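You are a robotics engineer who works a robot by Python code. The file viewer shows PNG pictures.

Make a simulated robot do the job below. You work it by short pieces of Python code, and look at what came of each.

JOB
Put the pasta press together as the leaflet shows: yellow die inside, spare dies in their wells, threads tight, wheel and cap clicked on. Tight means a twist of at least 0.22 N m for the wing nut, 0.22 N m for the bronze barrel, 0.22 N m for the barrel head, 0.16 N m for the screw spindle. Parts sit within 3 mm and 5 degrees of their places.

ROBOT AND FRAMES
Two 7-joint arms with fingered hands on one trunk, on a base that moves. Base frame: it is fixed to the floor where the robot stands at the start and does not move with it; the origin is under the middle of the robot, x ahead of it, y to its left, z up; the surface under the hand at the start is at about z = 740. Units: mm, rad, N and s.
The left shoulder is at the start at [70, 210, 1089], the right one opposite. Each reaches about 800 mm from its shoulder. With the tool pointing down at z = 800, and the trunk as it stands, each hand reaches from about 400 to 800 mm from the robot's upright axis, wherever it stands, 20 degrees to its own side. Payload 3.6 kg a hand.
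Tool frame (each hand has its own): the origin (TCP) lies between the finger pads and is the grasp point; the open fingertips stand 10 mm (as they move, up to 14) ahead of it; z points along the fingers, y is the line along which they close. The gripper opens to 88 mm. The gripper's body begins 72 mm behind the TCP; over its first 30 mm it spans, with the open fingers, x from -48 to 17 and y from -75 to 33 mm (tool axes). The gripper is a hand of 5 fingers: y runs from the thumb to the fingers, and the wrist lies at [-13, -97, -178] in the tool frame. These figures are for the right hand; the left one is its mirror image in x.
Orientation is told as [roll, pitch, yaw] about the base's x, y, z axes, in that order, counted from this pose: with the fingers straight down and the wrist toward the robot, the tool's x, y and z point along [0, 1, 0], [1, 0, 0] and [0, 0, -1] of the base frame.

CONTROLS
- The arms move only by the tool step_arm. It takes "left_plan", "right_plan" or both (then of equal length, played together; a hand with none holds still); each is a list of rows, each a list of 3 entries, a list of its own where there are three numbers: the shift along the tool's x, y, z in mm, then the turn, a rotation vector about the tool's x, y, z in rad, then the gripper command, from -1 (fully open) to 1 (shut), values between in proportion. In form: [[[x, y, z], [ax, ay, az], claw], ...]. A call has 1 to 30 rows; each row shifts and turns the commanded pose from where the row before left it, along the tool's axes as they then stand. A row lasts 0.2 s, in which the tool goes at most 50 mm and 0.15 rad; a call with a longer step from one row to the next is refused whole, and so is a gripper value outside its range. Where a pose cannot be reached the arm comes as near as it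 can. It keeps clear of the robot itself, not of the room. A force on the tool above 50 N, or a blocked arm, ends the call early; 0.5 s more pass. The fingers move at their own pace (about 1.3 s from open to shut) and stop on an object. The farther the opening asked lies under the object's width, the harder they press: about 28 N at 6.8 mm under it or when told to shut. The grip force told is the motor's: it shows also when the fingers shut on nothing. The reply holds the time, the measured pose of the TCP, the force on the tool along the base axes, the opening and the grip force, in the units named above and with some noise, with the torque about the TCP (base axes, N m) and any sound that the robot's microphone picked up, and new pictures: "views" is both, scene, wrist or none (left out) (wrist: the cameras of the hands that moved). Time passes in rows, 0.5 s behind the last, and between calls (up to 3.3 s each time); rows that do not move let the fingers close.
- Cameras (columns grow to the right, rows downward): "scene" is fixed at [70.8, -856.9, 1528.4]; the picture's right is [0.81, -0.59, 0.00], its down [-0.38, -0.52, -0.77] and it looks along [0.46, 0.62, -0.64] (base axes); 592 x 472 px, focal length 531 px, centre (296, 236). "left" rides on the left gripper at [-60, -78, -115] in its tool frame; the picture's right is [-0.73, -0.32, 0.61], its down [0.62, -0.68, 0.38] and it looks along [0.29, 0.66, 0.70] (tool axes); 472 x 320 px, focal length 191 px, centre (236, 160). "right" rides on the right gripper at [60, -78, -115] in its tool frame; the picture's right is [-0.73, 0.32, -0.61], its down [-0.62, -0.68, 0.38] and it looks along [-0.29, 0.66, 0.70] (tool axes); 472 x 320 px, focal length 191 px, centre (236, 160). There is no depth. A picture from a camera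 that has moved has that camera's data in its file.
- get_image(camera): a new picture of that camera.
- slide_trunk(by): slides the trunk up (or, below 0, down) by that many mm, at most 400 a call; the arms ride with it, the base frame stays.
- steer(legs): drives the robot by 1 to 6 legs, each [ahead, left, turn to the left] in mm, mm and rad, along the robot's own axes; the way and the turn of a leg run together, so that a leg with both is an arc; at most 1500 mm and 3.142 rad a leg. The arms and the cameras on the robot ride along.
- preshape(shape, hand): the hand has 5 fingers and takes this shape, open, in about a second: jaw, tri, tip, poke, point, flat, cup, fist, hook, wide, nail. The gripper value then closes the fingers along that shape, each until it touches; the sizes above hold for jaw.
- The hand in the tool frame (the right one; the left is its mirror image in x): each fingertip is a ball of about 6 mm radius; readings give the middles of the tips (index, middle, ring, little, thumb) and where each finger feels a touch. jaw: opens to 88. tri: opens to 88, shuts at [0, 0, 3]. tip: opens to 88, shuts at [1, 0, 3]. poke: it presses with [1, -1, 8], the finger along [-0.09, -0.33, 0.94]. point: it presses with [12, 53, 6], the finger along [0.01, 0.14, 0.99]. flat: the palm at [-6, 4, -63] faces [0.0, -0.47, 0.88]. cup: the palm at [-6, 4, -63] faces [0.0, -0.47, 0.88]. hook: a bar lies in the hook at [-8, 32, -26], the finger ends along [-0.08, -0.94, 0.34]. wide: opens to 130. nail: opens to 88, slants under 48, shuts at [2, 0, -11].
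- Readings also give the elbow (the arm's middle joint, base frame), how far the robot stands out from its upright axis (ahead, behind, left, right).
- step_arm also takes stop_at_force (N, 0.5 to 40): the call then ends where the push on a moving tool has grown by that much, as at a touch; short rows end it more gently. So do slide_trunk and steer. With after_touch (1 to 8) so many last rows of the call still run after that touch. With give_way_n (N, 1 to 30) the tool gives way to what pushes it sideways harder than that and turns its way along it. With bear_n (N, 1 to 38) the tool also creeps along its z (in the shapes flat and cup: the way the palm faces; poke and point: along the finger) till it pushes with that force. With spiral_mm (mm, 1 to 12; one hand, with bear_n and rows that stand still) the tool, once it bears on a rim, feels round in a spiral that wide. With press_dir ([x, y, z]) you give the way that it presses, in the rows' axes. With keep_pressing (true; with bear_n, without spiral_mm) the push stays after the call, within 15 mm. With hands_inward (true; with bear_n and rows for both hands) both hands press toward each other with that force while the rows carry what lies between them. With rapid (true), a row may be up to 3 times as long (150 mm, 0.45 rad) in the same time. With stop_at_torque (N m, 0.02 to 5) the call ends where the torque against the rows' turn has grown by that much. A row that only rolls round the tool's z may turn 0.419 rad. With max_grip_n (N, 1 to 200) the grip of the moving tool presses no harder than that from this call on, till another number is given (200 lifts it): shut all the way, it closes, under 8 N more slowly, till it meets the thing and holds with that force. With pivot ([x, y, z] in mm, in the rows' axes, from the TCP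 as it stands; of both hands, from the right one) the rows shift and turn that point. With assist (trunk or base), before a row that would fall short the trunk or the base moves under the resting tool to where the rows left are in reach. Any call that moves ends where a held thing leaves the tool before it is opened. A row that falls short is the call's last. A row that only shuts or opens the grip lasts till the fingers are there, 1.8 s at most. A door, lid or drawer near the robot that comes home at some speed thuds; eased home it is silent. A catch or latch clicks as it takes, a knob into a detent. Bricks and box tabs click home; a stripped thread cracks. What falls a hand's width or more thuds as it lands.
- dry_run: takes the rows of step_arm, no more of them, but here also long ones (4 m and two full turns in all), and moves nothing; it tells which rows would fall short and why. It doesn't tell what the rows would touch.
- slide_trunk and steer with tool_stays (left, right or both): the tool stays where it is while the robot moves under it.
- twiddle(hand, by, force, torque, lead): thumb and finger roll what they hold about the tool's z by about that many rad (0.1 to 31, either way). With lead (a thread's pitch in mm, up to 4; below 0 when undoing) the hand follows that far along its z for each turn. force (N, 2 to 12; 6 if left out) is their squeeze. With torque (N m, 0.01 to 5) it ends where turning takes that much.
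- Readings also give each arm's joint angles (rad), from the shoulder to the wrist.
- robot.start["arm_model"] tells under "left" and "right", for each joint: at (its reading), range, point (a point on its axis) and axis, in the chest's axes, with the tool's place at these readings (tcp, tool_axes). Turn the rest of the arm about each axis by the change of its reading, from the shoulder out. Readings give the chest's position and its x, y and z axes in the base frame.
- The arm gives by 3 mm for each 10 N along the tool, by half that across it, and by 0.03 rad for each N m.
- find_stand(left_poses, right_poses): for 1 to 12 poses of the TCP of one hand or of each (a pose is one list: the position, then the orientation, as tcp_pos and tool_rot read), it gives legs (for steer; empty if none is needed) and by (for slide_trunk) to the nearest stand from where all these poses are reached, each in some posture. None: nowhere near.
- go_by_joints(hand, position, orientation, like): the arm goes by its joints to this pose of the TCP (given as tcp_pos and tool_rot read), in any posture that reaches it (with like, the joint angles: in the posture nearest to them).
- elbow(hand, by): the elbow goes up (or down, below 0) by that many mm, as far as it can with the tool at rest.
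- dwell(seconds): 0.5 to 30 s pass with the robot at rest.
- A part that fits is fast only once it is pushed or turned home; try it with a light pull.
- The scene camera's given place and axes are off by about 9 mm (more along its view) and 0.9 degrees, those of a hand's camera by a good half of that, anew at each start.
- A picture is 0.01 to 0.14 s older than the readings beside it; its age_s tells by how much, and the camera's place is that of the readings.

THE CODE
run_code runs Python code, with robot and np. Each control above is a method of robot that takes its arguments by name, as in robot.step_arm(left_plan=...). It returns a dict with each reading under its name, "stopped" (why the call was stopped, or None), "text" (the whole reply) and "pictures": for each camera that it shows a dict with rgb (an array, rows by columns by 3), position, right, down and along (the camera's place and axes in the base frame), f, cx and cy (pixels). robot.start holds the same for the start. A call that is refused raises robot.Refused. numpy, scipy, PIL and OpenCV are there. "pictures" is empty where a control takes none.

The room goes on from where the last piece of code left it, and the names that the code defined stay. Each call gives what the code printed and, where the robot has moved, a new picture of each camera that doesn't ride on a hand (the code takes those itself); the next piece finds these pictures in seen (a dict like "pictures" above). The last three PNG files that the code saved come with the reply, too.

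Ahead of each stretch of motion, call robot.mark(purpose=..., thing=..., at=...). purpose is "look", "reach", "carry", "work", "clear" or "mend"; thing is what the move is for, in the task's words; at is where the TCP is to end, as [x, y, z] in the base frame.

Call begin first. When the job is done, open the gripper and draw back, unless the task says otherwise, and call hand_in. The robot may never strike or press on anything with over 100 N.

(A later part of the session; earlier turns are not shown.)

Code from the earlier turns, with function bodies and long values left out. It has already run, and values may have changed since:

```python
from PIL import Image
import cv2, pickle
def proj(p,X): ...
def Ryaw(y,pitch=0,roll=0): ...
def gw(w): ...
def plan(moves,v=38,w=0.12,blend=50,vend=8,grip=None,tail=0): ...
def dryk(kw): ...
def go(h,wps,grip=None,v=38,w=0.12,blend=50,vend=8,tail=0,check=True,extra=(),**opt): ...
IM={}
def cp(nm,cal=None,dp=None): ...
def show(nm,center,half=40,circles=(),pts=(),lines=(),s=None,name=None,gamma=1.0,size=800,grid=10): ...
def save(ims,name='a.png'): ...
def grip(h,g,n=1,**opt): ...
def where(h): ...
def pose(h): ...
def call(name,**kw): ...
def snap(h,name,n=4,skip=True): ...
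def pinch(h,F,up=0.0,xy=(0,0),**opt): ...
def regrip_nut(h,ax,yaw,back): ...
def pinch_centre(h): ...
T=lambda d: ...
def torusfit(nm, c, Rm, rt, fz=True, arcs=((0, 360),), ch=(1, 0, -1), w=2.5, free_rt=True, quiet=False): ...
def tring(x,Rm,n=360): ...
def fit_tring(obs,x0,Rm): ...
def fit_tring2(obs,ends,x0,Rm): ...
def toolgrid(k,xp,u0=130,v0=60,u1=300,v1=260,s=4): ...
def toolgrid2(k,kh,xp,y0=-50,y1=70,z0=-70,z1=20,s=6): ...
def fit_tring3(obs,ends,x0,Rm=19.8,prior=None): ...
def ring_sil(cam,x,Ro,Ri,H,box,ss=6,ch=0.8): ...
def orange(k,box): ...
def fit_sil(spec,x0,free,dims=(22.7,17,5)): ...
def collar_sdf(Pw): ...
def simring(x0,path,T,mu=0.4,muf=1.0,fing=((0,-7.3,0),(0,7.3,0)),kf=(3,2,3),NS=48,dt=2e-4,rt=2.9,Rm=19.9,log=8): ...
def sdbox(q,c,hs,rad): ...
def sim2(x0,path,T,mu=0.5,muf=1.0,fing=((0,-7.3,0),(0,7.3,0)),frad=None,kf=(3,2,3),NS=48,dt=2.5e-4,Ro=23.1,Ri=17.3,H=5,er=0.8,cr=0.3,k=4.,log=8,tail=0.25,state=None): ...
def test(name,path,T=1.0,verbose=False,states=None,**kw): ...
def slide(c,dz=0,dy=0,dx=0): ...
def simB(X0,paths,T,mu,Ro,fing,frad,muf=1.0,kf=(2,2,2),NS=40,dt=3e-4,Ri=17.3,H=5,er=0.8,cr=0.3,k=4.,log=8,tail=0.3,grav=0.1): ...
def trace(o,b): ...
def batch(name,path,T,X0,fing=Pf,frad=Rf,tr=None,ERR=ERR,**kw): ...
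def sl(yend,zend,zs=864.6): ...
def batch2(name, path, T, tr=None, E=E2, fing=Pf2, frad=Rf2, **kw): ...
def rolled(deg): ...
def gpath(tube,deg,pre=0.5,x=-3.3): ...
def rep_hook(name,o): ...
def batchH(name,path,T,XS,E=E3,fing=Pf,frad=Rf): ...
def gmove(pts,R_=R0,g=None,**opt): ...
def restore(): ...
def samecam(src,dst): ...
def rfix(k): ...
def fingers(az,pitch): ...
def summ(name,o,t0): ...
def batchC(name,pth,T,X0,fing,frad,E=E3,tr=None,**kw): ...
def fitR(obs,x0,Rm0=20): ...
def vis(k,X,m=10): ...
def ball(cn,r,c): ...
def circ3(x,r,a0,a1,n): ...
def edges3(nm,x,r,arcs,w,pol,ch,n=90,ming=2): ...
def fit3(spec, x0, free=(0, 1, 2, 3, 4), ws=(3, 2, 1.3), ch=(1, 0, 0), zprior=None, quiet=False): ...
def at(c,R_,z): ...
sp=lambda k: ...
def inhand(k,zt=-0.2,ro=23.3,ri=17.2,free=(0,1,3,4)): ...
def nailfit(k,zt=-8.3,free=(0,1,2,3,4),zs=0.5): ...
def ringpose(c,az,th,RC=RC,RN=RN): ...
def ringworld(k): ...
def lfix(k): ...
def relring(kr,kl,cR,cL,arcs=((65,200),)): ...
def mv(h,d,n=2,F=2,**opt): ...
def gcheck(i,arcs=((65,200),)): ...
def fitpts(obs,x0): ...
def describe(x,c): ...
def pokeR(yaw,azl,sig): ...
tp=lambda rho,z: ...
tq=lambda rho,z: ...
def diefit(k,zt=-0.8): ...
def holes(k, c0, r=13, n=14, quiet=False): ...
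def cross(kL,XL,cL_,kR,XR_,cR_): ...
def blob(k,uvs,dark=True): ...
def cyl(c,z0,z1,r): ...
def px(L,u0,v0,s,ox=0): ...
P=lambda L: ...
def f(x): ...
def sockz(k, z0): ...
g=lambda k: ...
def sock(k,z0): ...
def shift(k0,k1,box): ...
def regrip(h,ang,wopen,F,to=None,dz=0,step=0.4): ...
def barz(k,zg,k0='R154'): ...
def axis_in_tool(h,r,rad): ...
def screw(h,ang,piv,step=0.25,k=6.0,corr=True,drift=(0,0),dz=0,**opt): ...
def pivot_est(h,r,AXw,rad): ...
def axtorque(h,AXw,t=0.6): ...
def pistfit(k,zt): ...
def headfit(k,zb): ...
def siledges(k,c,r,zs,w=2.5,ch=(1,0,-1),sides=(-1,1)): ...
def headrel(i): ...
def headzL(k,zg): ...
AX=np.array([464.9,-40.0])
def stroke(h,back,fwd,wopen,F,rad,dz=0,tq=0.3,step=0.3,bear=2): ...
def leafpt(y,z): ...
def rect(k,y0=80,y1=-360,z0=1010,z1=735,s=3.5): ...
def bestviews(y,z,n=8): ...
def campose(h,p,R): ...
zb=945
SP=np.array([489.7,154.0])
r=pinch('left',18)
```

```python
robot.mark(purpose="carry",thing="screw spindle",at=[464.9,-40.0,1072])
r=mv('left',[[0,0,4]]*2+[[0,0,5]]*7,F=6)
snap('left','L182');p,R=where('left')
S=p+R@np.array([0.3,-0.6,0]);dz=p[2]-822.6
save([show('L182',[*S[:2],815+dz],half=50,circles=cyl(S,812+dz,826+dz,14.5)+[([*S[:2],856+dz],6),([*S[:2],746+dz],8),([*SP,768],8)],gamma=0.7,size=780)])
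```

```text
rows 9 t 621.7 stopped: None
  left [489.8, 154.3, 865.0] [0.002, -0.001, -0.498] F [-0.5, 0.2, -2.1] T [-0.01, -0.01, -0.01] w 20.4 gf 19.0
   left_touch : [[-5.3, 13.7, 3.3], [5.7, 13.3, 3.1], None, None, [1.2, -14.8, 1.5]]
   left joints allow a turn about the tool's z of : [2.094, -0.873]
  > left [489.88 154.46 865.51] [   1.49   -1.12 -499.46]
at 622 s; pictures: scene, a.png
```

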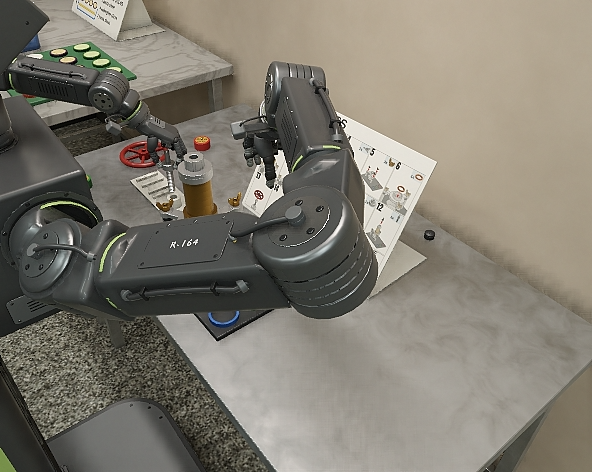

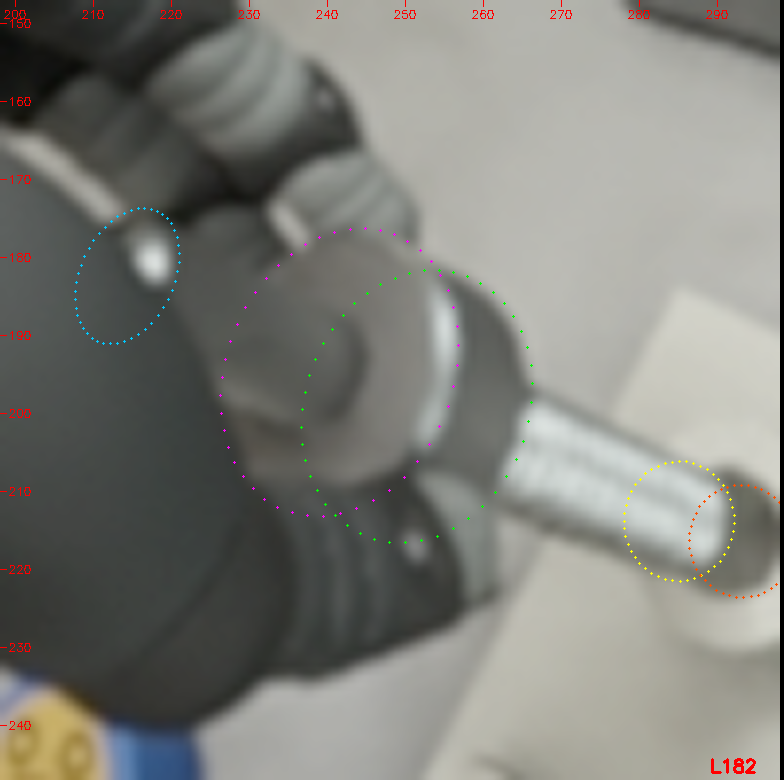

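```python
R1=Ryaw(1.0);tgt=np.r_[AX,1072]-R1@np.array([0.3,-0.6,0])
wps=[([486,120,1040],Ryaw(0.1)),([467,-15,1092],Ryaw(0.85)),(tgt,R1)]
kw=plan({'left':wps},38,0.12,[70,18],5);print(dryk(kw))
r=go('left',wps,blend=[70,18],vend=5)
snap('left','L183');snap('right','R183');p,R=where('left')
def spshow(kL,kR,L=77,half=30):
    p,R=IM[kL]['tcp'];tip=p+R@np.array([0.3,-0.6,L]);col=p+R@np.array([0.3,-0.6,10.6])
    cs=[(tip,8),([*AX,987],8.5),([*AX,987],19),(col,14.5)]
    save([show(kL,[*AX,990],half=half,circles=cs,gamma=0.8,size=780),show(kR,[*AX,1020],half=half+10,circles=cs,gamma=0.8,size=780)])
spshow('L183','R183')
```

```text
(True, 'every row is in reach\nleft fingertips at the last pose, as now bent (base frame): [[480.0, -30.0, 1069.0], [469.0, -22.0, 1069.0], [446.0, -32.0, 1127.0], [437.0, -27.0, 1131.0], [455.0, -55.0, 1070.0]]')
rows 17 t 626.3 stopped: None
  left [466.5, -39.3, 1073.2] [0.004, 0.006, 0.996] F [-0.9, 0.3, -2.9] T [0.02, -0.01, -0.02] w 20.5 gf 18.2
   left_touch : [[-5.9, 13.3, 3.1], [7.0, 13.6, 2.8], None, None, [0.2, -14.8, 1.6]]
   left joints allow a turn about the tool's z of : [3.316, -0.524]
  > left [ 466.01  -39.4  1073.18] [  2.82   4.5  997.08]
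at 626 s; pictures: scene, a.png
```

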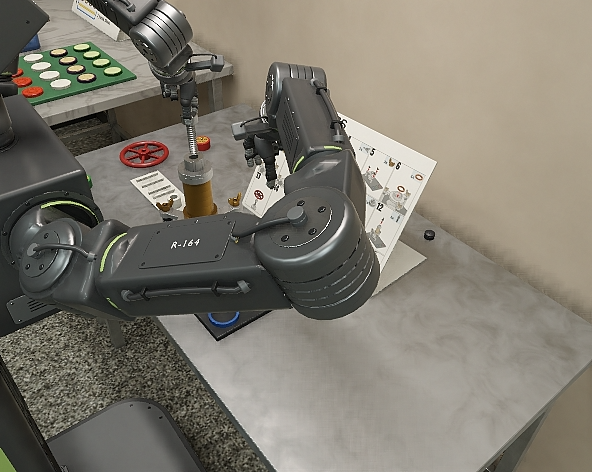

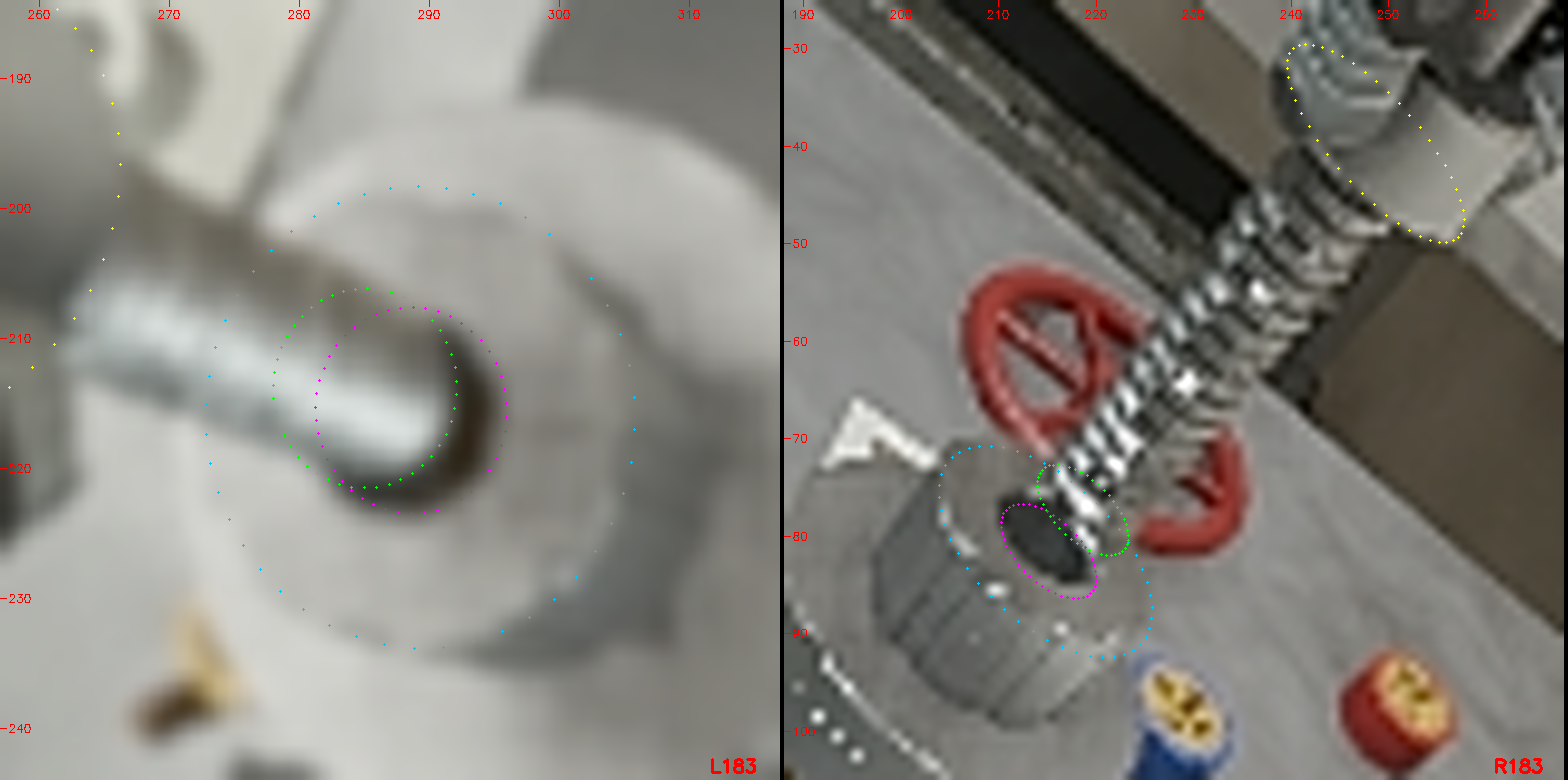

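```python
p,R=IM['L183']['tcp'];tip=p+R@np.array([0.3,-0.6,77]);col=p+R@np.array([0.3,-0.6,10.6]);print(tip,col)
# straighten the right view: vertical up
def side(k,c,z0,z1,hw=25,s=10):
    P=cp(k);d=np.array(c[:2])-P['position'][:2];d/=np.linalg.norm(d);n=np.array([d[1],-d[0]])
    us=np.arange(-hw,hw,1/s);zs=np.arange(z1,z0,-1/s);U,Z=np.meshgrid(us,zs)
    X=np.stack([c[0]+U*n[0],c[1]+U*n[1],Z],-1);uv=proj(P,X.reshape(-1,3)).reshape(*U.shape,2).astype(np.float32)
    im=cv2.remap(P['rgb'].astype(np.uint8),uv[...,0]-.5,uv[...,1]-.5,cv2.INTER_CUBIC).copy()
    for u in range(-int(hw)//5*5+5,int(hw),5):
        x=int((u+hw)*s);cv2.line(im,(x,0),(x,12),(255,0,0),1);cv2.putText(im,str(u),(x-8,26),0,0.4,(255,0,0),1)
    for y in range(0,im.shape[0],8):
        for u in(-8,0,8):cv2.circle(im,(int((u+hw)*s),y),0,(0,255,0),-1)
    for z in range(int(z0)//10*10+10,int(z1),10):
        y=int((z1-z)*s);cv2.line(im,(0,y),(10,y),(255,0,0),1);cv2.putText(im,str(z),(12,y+4),0,0.4,(255,0,0),1)
    print(k,'right dir',n);return im
save([side('R183',AX,965,1085,s=8),side('R179',AX,965,1085,s=8),side('L183',AX,945,1065,s=8)])
```

```text
[465.06 -39.92 996.19] [ 465.38  -39.77 1062.58]
R183 right dir [ 0.98 -0.17]
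R179 right dir [ 0.98 -0.17]
L183 right dir [1.   0.07]
at 626 s; pictures: a.png
```

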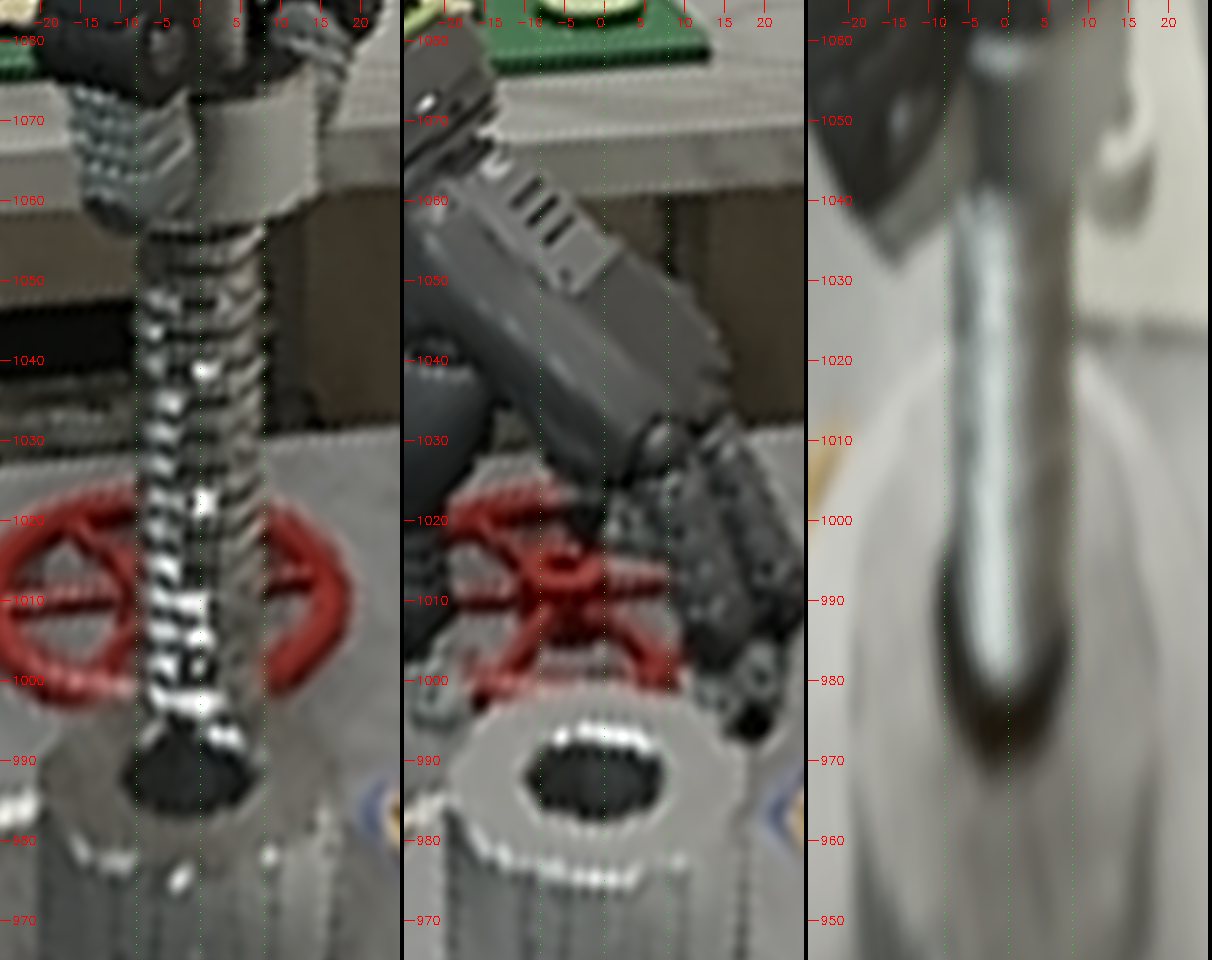

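```python
r=mv('left',[[-1.2,0.6,-3],[0,0,-2.5]]+[[0,0,-1.5]]*12,F=2)
snap('left','L184');snap('right','R184');p,R=where('left')
save([side('R184',AX,965,1085,s=8),side('L184',AX,945,1065,s=8)])
```

```text
rows 14 t 628.0 stopped: stopped in row 6 (left hand): the force on the tool changed by as much as was asked; the commanded pose now lies on the row's line, as far along as the tool got
  left [465.2, -39.7, 1064.2] [0.004, 0.004, 0.996] F [1.5, -0.3, -1.0] T [0.01, 0.0, 0.03] w 20.4 gf 18.1
   left_touch : [[-5.3, 12.9, 2.3], [7.1, 12.9, 2.3], None, None, [-0.3, -14.8, 1.9]]
   left joints allow a turn about the tool's z of : [3.491, -0.524]
  > left [ 464.91  -38.97 1063.73] [  4.64   4.36 996.16]
R184 right dir [ 0.99 -0.17]
L184 right dir [1.   0.06]
at 628 s; pictures: scene, a.png
```

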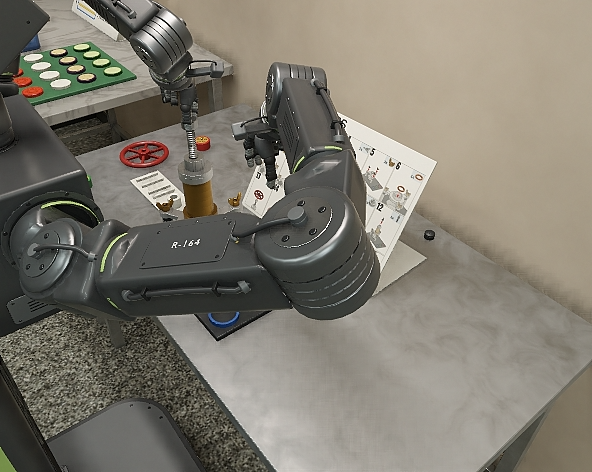

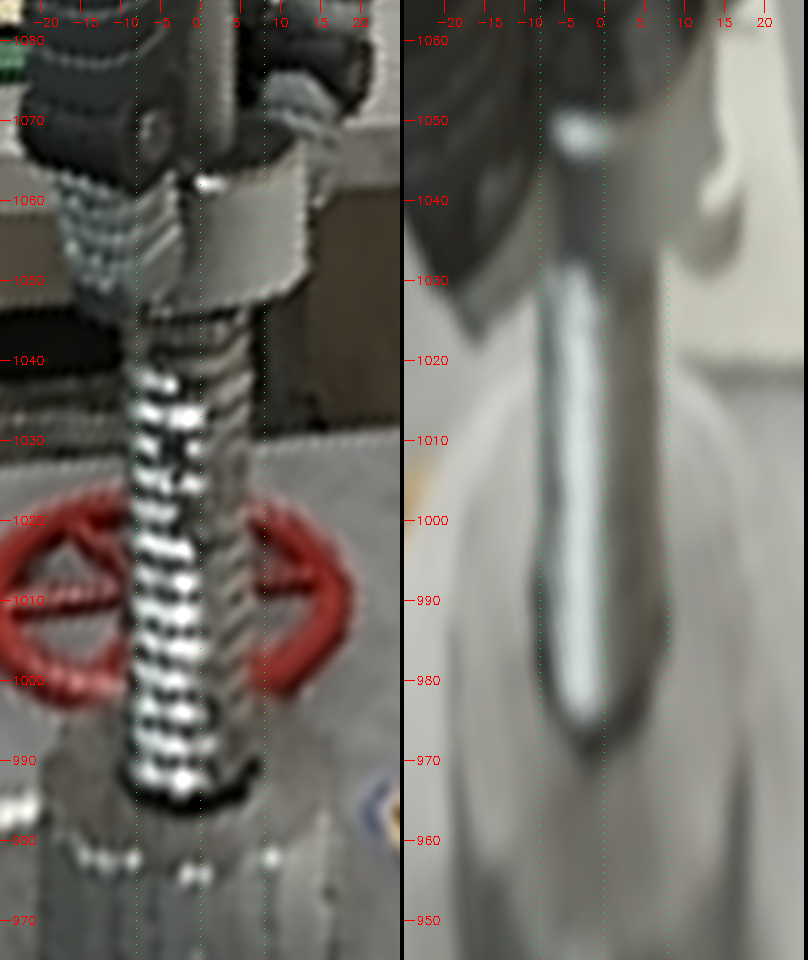

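```python
print(robot.dry_run(left_plan=[[[0,0,0],[0,0,0.31],1]]*10)['text'])
robot.mark(purpose="work",thing="screw spindle",at=[464.9,-39.7,1050])
r=screw('left',3.1,[0.4,-0.3,0],step=0.25,corr=False,bear_n=3,stop_at_torque=0.2)
snap('left','L185');snap('right','R185');p,R=where('left');axtorque('left',AX)
save([side('R184',AX,965,1085,s=8),side('R185',AX,965,1085,s=8),side('L185',AX,945,1065,s=8)])
```

```text
every row is in reach
left fingertips at the last pose, as now bent (base frame): [[451.0, -49.0, 1061.0], [464.0, -57.0, 1061.0], [485.0, -46.0, 1119.0], [494.0, -50.0, 1123.0], [474.0, -23.0, 1062.0]]
screw t 631.2 stopped: None
  left [462.8, -40.0, 1061.0] [0.002, 0.0, -2.096] F [0.2, -0.8, 3.2] T [-0.02, 0.03, 0.0] w 20.4 gf 18.7
   left_touch : [[-6.1, 12.8, 2.4], [7.1, 12.7, 2.7], None, None, [0.9, -15.5, 2.1]]
   left joints allow a turn about the tool's z of : [0.349, -3.665]
  > left [ 462.56  -39.83 1061.58] [    1.51    -0.61 -2095.72]
at rest: F [-0.52 -1.3   2.54] T [-0.03, 0.0, 0.02] about the axis 0.023
R184 right dir [ 0.99 -0.17]
R185 right dir [ 0.99 -0.17]
L185 right dir [-0.99 -0.13]
at 632 s; pictures: scene, a.png
```

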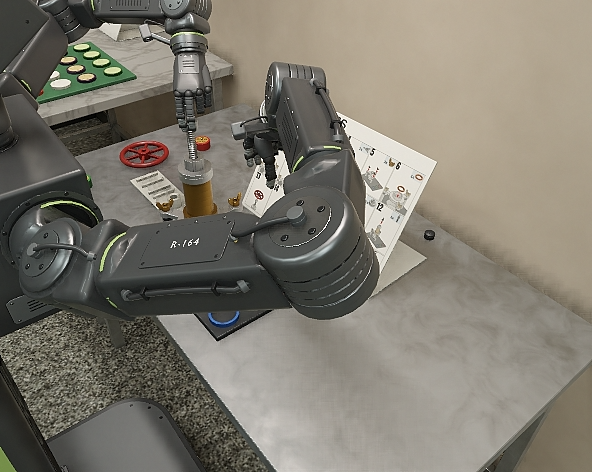

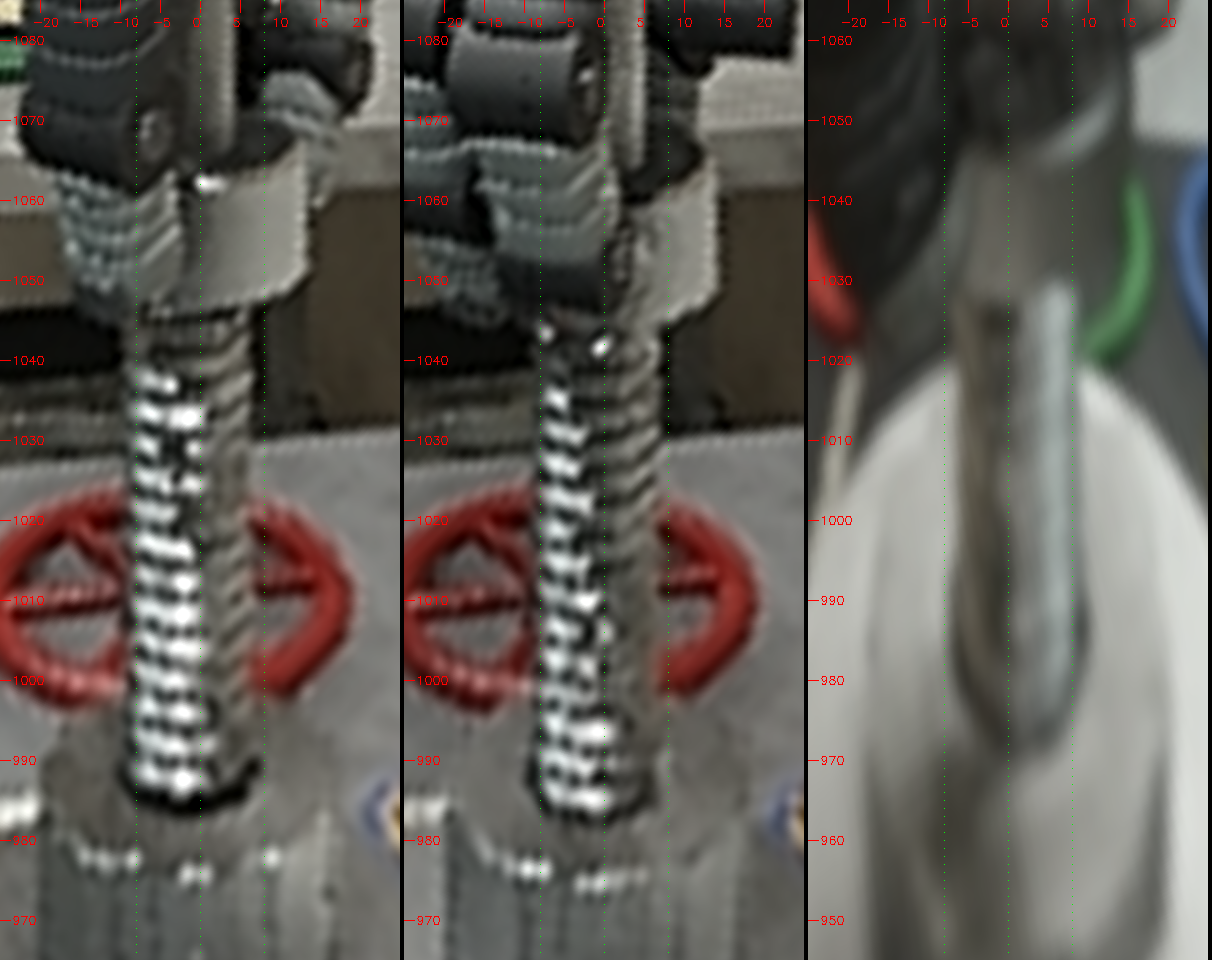

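```python
r=mv('left',[0,0,3.0],n=3,F=8)
r=call('dwell',seconds=0.5);print(r['left_mean force'],r['left_ft_torque']);where('left')
snap('right','R186');save([side('R185',AX,965,1085,s=8),side('R186',AX,965,1085,s=8)])
```

```text
rows 3 t 632.7 stopped: None
  left [463.9, -38.1, 1062.9] [0.0, 0.0, -2.097] F [0.8, -1.8, -3.4] T [0.02, 0.02, 0.02] w 20.2 gf 17.9
   left_touch : [[-5.8, 12.9, 3.1], [6.8, 13.5, 2.8], None, None, [1.3, -15.0, 2.8]]
   left joints allow a turn about the tool's z of : [0.349, -3.665]
[1.92, -1.42, -3.36] [-0.03, 0.02, 0.02]
  > left [ 463.73  -39.17 1062.61] [    0.15     0.82 -2097.43]
R185 right dir [ 0.99 -0.17]
R186 right dir [ 0.99 -0.17]
at 633 s; pictures: scene, a.png
```

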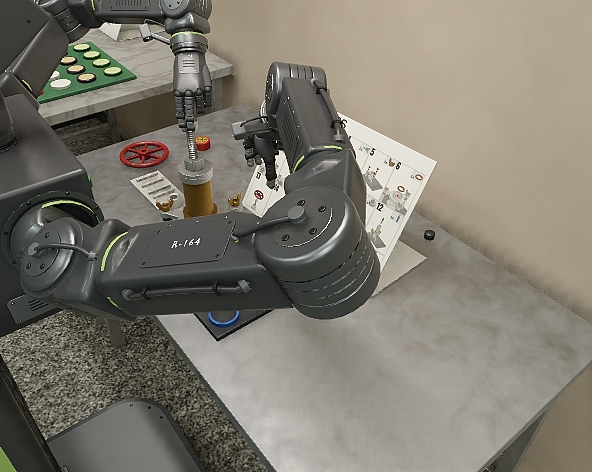

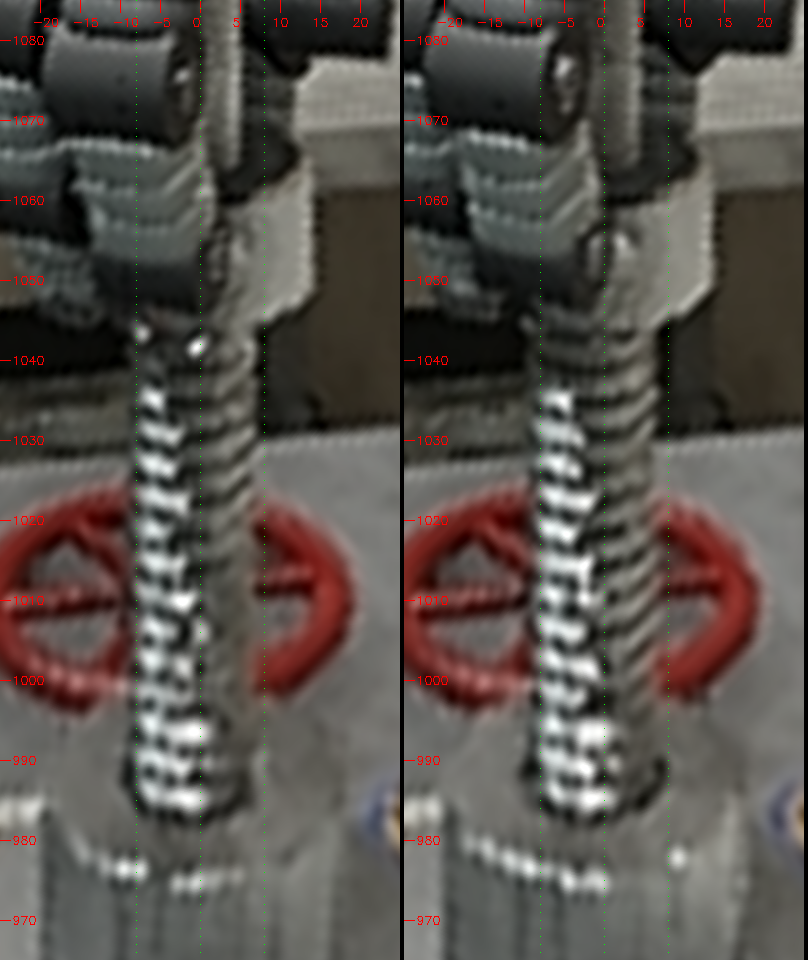

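```python
AX0=AX.copy();AX=np.array([464.3,-39.6])
r=stroke('left',3.25,3.35,44,22,17.5,dz=1.2,tq=0.2,step=0.3)
if not r['stopped']:
    r=stroke('left',3.35,3.35,44,22,17.5,dz=-0.5,tq=0.2,step=0.3)
snap('right','R187');save([side('R186',AX0,965,1085,s=8),side('R187',AX0,965,1085,s=8)])
```

```text
rows 12 t 638.3 stopped: None
  left [463.8, -41.5, 1060.8] [0.004, -0.003, 1.148] F [-0.9, -0.6, 0.0] T [0.04, 0.0, -0.01] w 23.4 gf 21.5
   left_fingertips : [[-7.4, 16.7, 2.9], [7.0, 18.0, 2.2], [21.2, -5.3, -48.9], [30.1, -6.0, -54.4], [-0.1, -17.5, 1.0]]
   left_touch : [[-6.6, 15.1, 2.5], [6.2, 15.2, 2.8], None, None, [-0.3, -14.5, 2.2]]
   left joints allow a turn about the tool's z of : [3.491, -0.349]
pivot by tips [1.01 0.68] by world [0.09 1.04]
screw t 641.3 stopped: None
  left [464.5, -38.1, 1059.6] [0.009, -0.005, -2.199] F [-0.4, -2.4, 1.4] T [-0.05, 0.04, 0.0] w 20.7 gf 21.9
   left_touch : [[-6.4, 15.1, 3.5], [7.0, 15.6, 2.9], None, None, [0.7, -13.8, 1.6]]
   left joints allow a turn about the tool's z of : [0.175, -3.84]
  > left [ 464.67  -38.58 1058.56] [    8.47    -3.28 -2199.31]
rows 12 t 646.8 stopped: None
  left [463.3, -40.1, 1059.3] [0.002, 0.001, 1.15] F [-0.4, -0.2, -0.9] T [0.05, -0.03, 0.0] w 21.0 gf 22.4
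   left_fingertips : [[-7.9, 15.7, 2.8], [7.7, 16.4, 2.9], [19.4, -5.7, -51.8], [30.4, -5.8, -56.1], [0.3, -17.5, 2.7]]
   left_touch : [[-7.2, 12.7, 3.1], [7.2, 13.0, 2.8], None, None, [0.4, -14.7, 2.5]]
   left joints allow a turn about the tool's z of : [3.665, -0.349]
pivot by tips [0.5  0.19] by world [-0.76  0.12]
screw t 649.8 stopped: None
  left [465.2, -40.3, 1056.5] [0.005, -0.009, -2.196] F [-1.9, -2.6, 3.2] T [-0.04, -0.04, 0.01] w 19.8 gf 22.6
   left_touch : [[-7.7, 13.9, 3.6], [5.1, 13.9, 3.9], None, None, [0.4, -13.6, 2.1]]
   left joints allow a turn about the tool's z of : [0.175, -3.84]
  > left [ 465.14  -39.82 1056.86] [    5.68    -9.09 -2197.75]
R186 right dir [ 0.99 -0.17]
R187 right dir [ 0.99 -0.17]
at 650 s; pictures: scene, a.png
```

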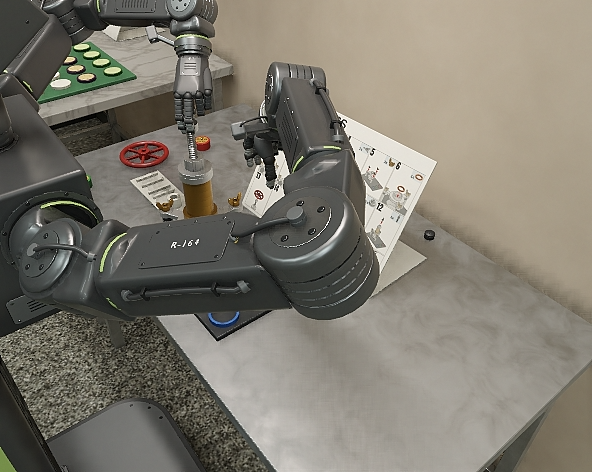

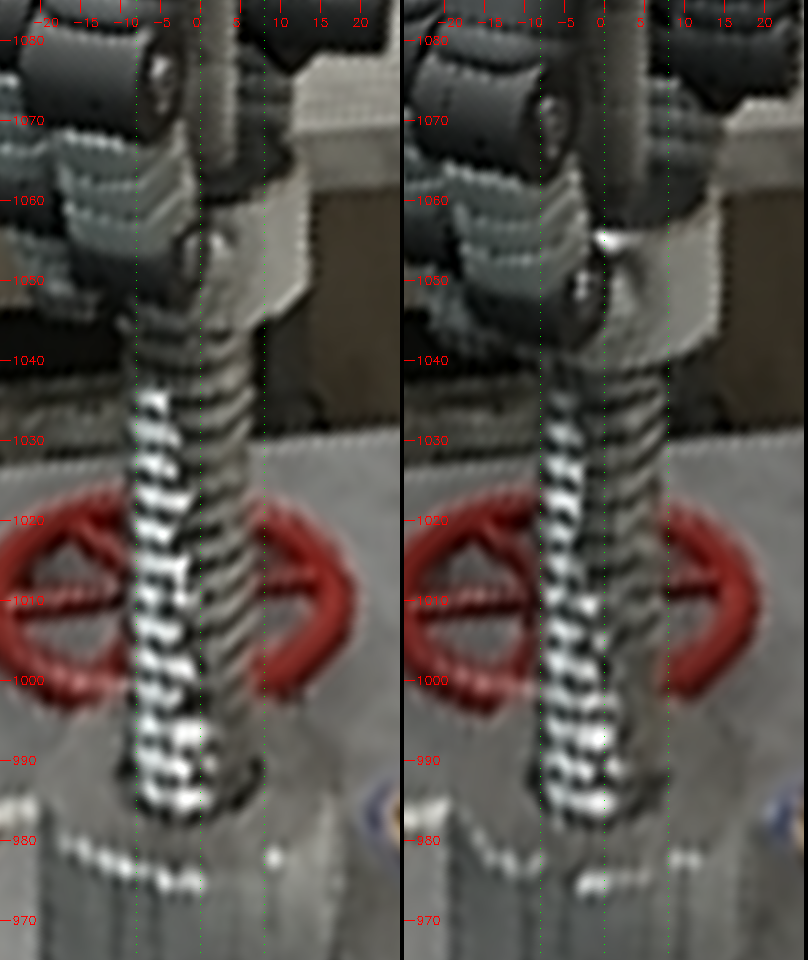

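```python
for i in range(3):
    r=stroke('left',3.35,3.35,44,22,17.5,dz=-0.3,tq=0.2,step=0.22)
    if r['stopped']:break
axtorque('left',AX)
snap('right','R188');save([side('R187',AX0,965,1085,s=8),side('R188',AX0,965,1085,s=8)])
```

```text
rows 12 t 655.3 stopped: None
  left [464.8, -40.2, 1056.2] [0.001, 0.003, 1.149] F [1.1, 0.7, -0.2] T [0.03, -0.02, 0.02] w 21.2 gf 17.0
   left_fingertips : [[-7.9, 15.7, 2.8], [6.9, 16.0, 3.5], [21.1, -6.3, -51.2], [29.9, -6.4, -55.9], [-0.8, -19.9, 2.5]]
   left_touch : [[-5.9, 12.9, 3.2], [4.5, 13.6, 3.2], None, None, [-0.2, -14.8, 2.3]]
   left joints allow a turn about the tool's z of : [3.665, -0.349]
pivot by tips [-0.12 -1.26] by world [0.51 0.47]
screw t 659.1 stopped: None
  left [463.1, -40.6, 1054.2] [-0.002, -0.003, -2.199] F [-1.4, -0.9, 1.5] T [-0.04, 0.02, 0.0] w 19.6 gf 22.1
   left_touch : [[-5.9, 13.3, 3.2], [5.7, 14.4, 3.3], None, None, [0.1, -15.1, 2.3]]
   left joints allow a turn about the tool's z of : [0.175, -3.84]
  > left [ 463.15  -40.27 1054.56] [   -2.22    -3.81 -2200.73]
rows 12 t 664.2 stopped: None
  left [464.1, -40.0, 1053.9] [0.0, 0.004, 1.148] F [-0.7, 0.3, 0.1] T [-0.01, 0.02, -0.01] w 20.9 gf 21.6
   left_fingertips : [[-8.2, 14.8, 3.7], [7.4, 16.1, 2.8], [21.6, -6.2, -49.0], [29.9, -6.3, -53.7], [-0.3, -18.9, 1.9]]
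   left_touch : [[-6.9, 10.9, 3.1], [6.7, 12.8, 2.9], None, None, [0.1, -14.8, 1.5]]
   left joints allow a turn about the tool's z of : [3.665, -0.524]
pivot by tips [ 0.77 -0.83] by world [-0.05 -0.13]
screw t 668.0 stopped: None
  left [463.7, -39.7, 1052.6] [0.003, -0.002, -2.203] F [-1.1, -0.8, 1.4] T [-0.04, -0.02, 0.03] w 19.1 gf 22.0
   left_touch : [[-7.3, 12.8, 3.1], [5.6, 14.0, 3.6], None, None, [-2.0, -15.6, 1.7]]
   left joints allow a turn about the tool's z of : [0.349, -3.84]
  > left [ 464.09  -40.1  1051.75] [    1.51    -2.2  -2203.16]
rows 11 t 673.2 stopped: None
  left [464.2, -39.9, 1049.9] [0.002, 0.001, 1.146] F [0.4, 1.2, -0.9] T [-0.05, -0.01, 0.03] w 20.9 gf 22.2
   left_fingertips : [[-9.0, 16.0, 2.9], [7.7, 17.2, 2.6], [21.3, -6.0, -50.5], [30.7, -6.3, -55.8], [-0.2, -17.7, 1.5]]
   left_touch : [[-6.9, 12.1, 2.8], [4.7, 14.7, 2.4], None, None, [0.0, -14.6, 1.8]]
   left joints allow a turn about the tool's z of : [3.665, -0.524]
pivot by tips [0.42 0.48] by world [-0.09  0.15]
screw t 677.1 stopped: None
  left [465.0, -38.8, 1048.5] [0.0, -0.005, -2.201] F [-2.8, -1.1, 1.6] T [-0.03, 0.0, 0.0] w 20.1 gf 21.9
   left_touch : [[-6.7, 12.8, 2.8], [6.9, 14.1, 3.1], None, None, [-0.2, -13.9, 2.0]]
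   left joints allow a turn about the tool's z of : [0.349, -3.84]
  > left [ 464.51  -39.33 1048.15] [   -0.09    -5.72 -2204.04]
at rest: F [-1.89 -0.86  1.23] T [-0.02, 0.04, 0.02] about the axis 0.021
R187 right dir [ 0.99 -0.17]
R188 right dir [ 0.99 -0.17]
at 678 s; pictures: scene, a.png
```

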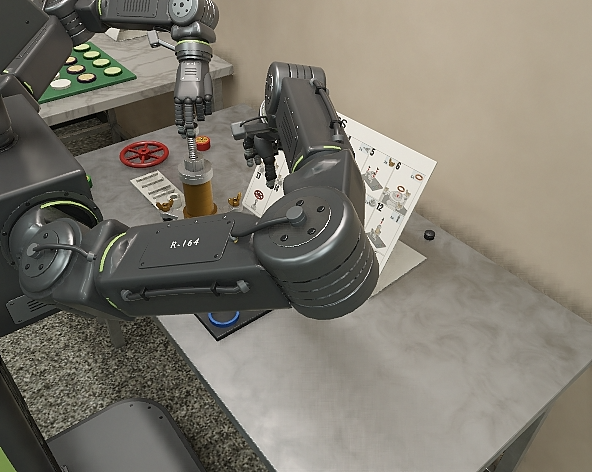

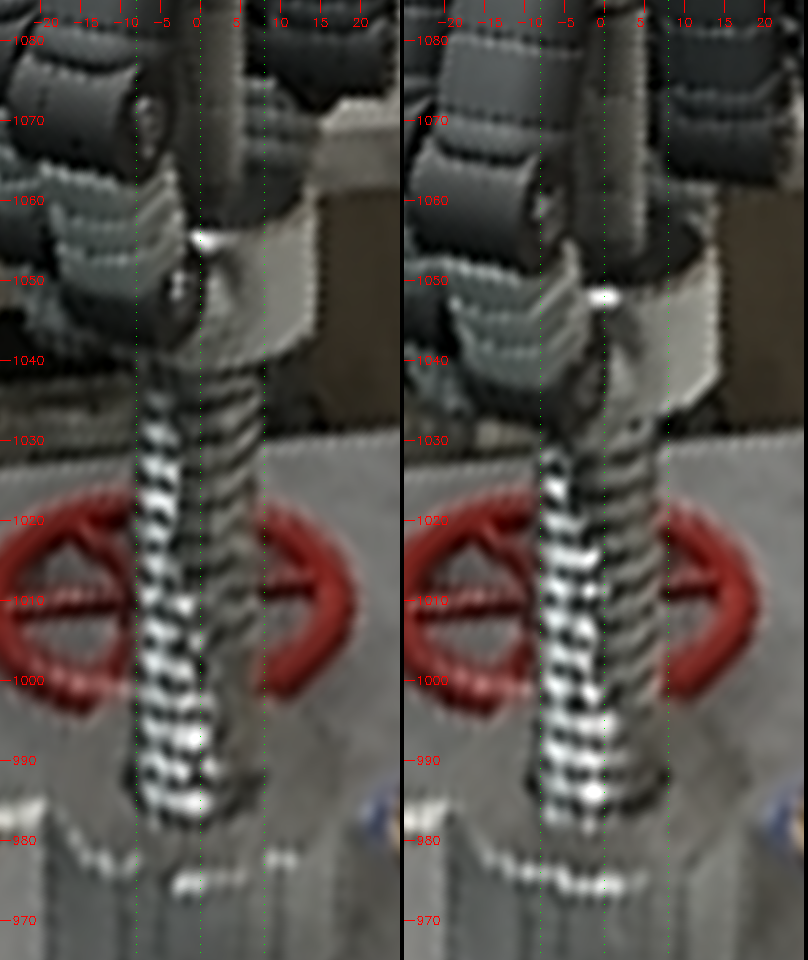

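```python
for i in range(3):
    r=stroke('left',3.35,3.35,44,22,17.5,dz=-0.8,tq=0.2,step=0.22)
    if r['stopped']:break
axtorque('left',AX)
snap('right','R189');save([side('R188',AX0,965,1085,s=8),side('R189',AX0,965,1085,s=8)])
```

```text
rows 12 t 682.7 stopped: None
  left [463.8, -39.8, 1047.2] [0.002, 0.001, 1.144] F [-1.5, -0.2, 0.2] T [0.01, 0.02, 0.05] w 21.0 gf 21.8
   left_fingertips : [[-8.8, 17.2, 3.5], [6.5, 17.6, 3.3], [21.4, -5.9, -48.5], [30.0, -7.1, -53.5], [-0.2, -17.3, 2.4]]
   left_touch : [[-6.6, 14.4, 3.1], [6.2, 14.5, 3.4], None, None, [0.1, -13.6, 2.2]]
   left joints allow a turn about the tool's z of : [3.665, -0.524]
pivot by tips [-0.57  0.9 ] by world [-0.32  0.45]
screw t 686.5 stopped: None
  left [465.1, -39.6, 1044.1] [0.0, -0.006, -2.202] F [0.7, -1.0, 2.9] T [-0.03, 0.01, 0.03] w 19.3 gf 21.8
   left_touch : [[-6.6, 13.5, 4.4], [5.2, 13.5, 2.7], None, None, [-0.6, -13.9, 1.7]]
   left joints allow a turn about the tool's z of : [0.349, -3.84]
  > left [ 465.42  -39.09 1044.47] [    0.5     -5.27 -2203.08]
rows 12 t 692.0 stopped: None
  left [463.8, -40.9, 1044.5] [0.002, 0.001, 1.147] F [0.7, 0.9, 0.5] T [-0.01, 0.01, 0.04] w 19.7 gf 21.5
   left_fingertips : [[-8.0, 15.9, 4.0], [8.2, 16.4, 3.1], [21.1, -5.8, -50.2], [29.4, -6.9, -56.3], [-0.1, -17.4, 2.6]]
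   left_touch : [[-6.5, 12.5, 4.7], [6.5, 13.7, 3.0], None, None, [0.3, -14.0, 1.6]]
   left joints allow a turn about the tool's z of : [3.665, -0.524]
pivot by tips [0.48 0.35] by world [0.1  0.67]
screw t 695.0 stopped: stopped in row 11 (left hand): the torque grew by the amount asked; the commanded pose is now the measured one
  left [464.9, -38.8, 1043.7] [0.007, -0.007, -0.974] F [1.5, 0.5, 0.3] T [0.02, -0.02, 0.19] w 18.7 gf 22.4
   left_touch : [[-5.9, 14.3, 4.5], [5.9, 12.6, 3.1], None, None, [-5.5, -14.3, 1.8]]
   left joints allow a turn about the tool's z of : [1.571, -2.618]
  > left [ 465.07  -38.71 1043.47] [   6.4    -6.58 -972.93]
at rest: F [ 1.34 -0.04  0.1 ] T [-0.02, 0.0, 0.32] about the axis 0.319
R188 right dir [ 0.99 -0.17]
R189 right dir [ 0.98 -0.17]
at 696 s; pictures: scene, a.png
```

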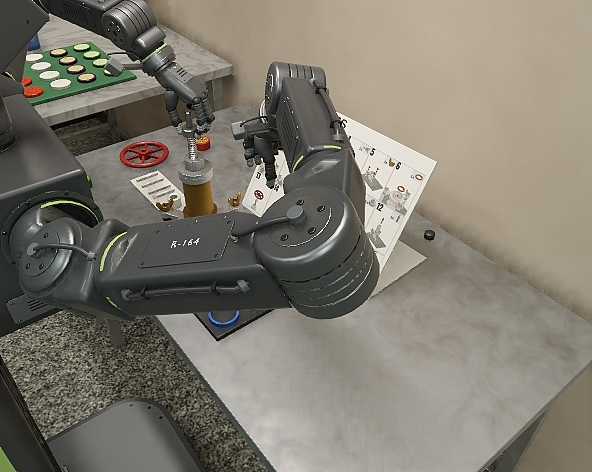

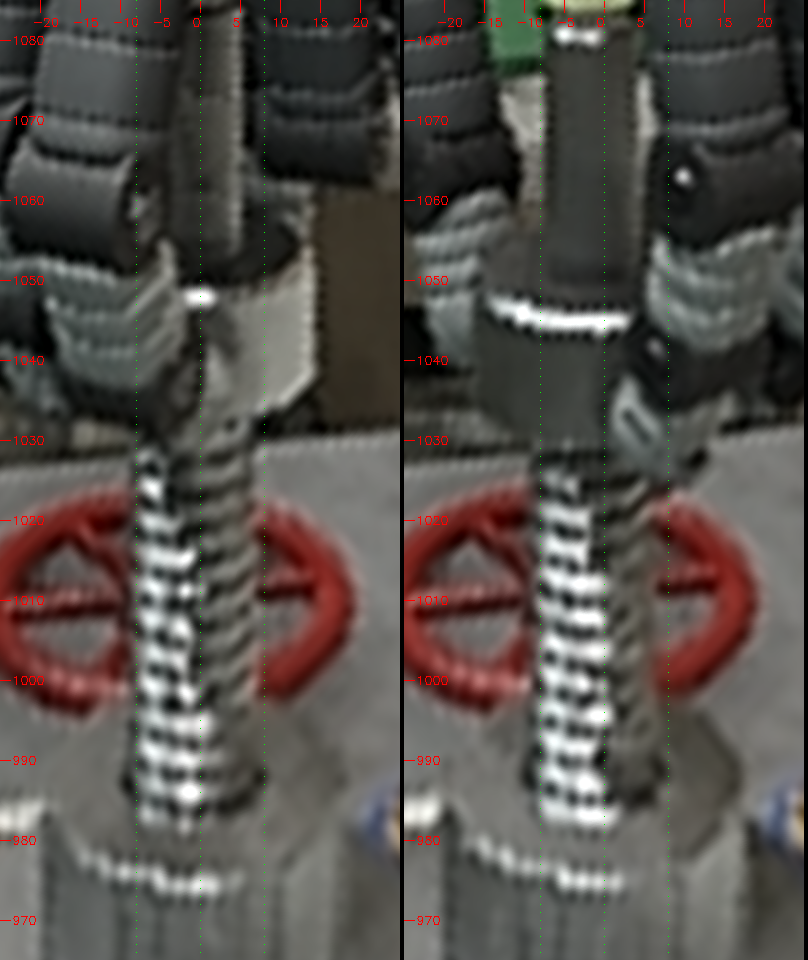

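```python
snap('left','L189')
ims=[side(k,AX0,1020,1105,hw=18,s=10) for k in['R184','R185','R187','R188','R189']]
save([im[:, 30:-30] for im in ims],'a.png')
W=np.array([531,414,760.]);b=[];sp=[]
for k,p in IM.items():
    if k[0] not in 'RL':continue
    try:v=vis(k,W,25)
    except:continue
    if v[0] and not any(np.linalg.norm(p['position']-q)<5 for q in sp):b.append((round(float(np.linalg.norm(p['position']-W))),k));sp.append(p['position'])
b.sort();print(b[:12])
ims=[show(k,W,half=40,size=390) for _,k in b[:8]]
Image.fromarray(np.vstack([np.hstack(ims[:4]),np.hstack(ims[4:])])).save('b.png')
save([show('L189',[*AX0,1065],half=40,gamma=0.7)],'c.png')
```

```text
R184 right dir [ 0.99 -0.17]
R185 right dir [ 0.99 -0.17]
R187 right dir [ 0.99 -0.17]
R188 right dir [ 0.99 -0.17]
R189 right dir [ 0.98 -0.17]
[(254, 'L93'), (257, 'L91'), (264, 'L90'), (272, 'L92'), (303, 'L144'), (312, 'L143'), (351, 'L16'), (481, 'L0'), (576, 'L87'), (585, 'L86'), (586, 'L88'), (588, 'R38')]
at 696 s; pictures: a.png, b.png, c.png
```

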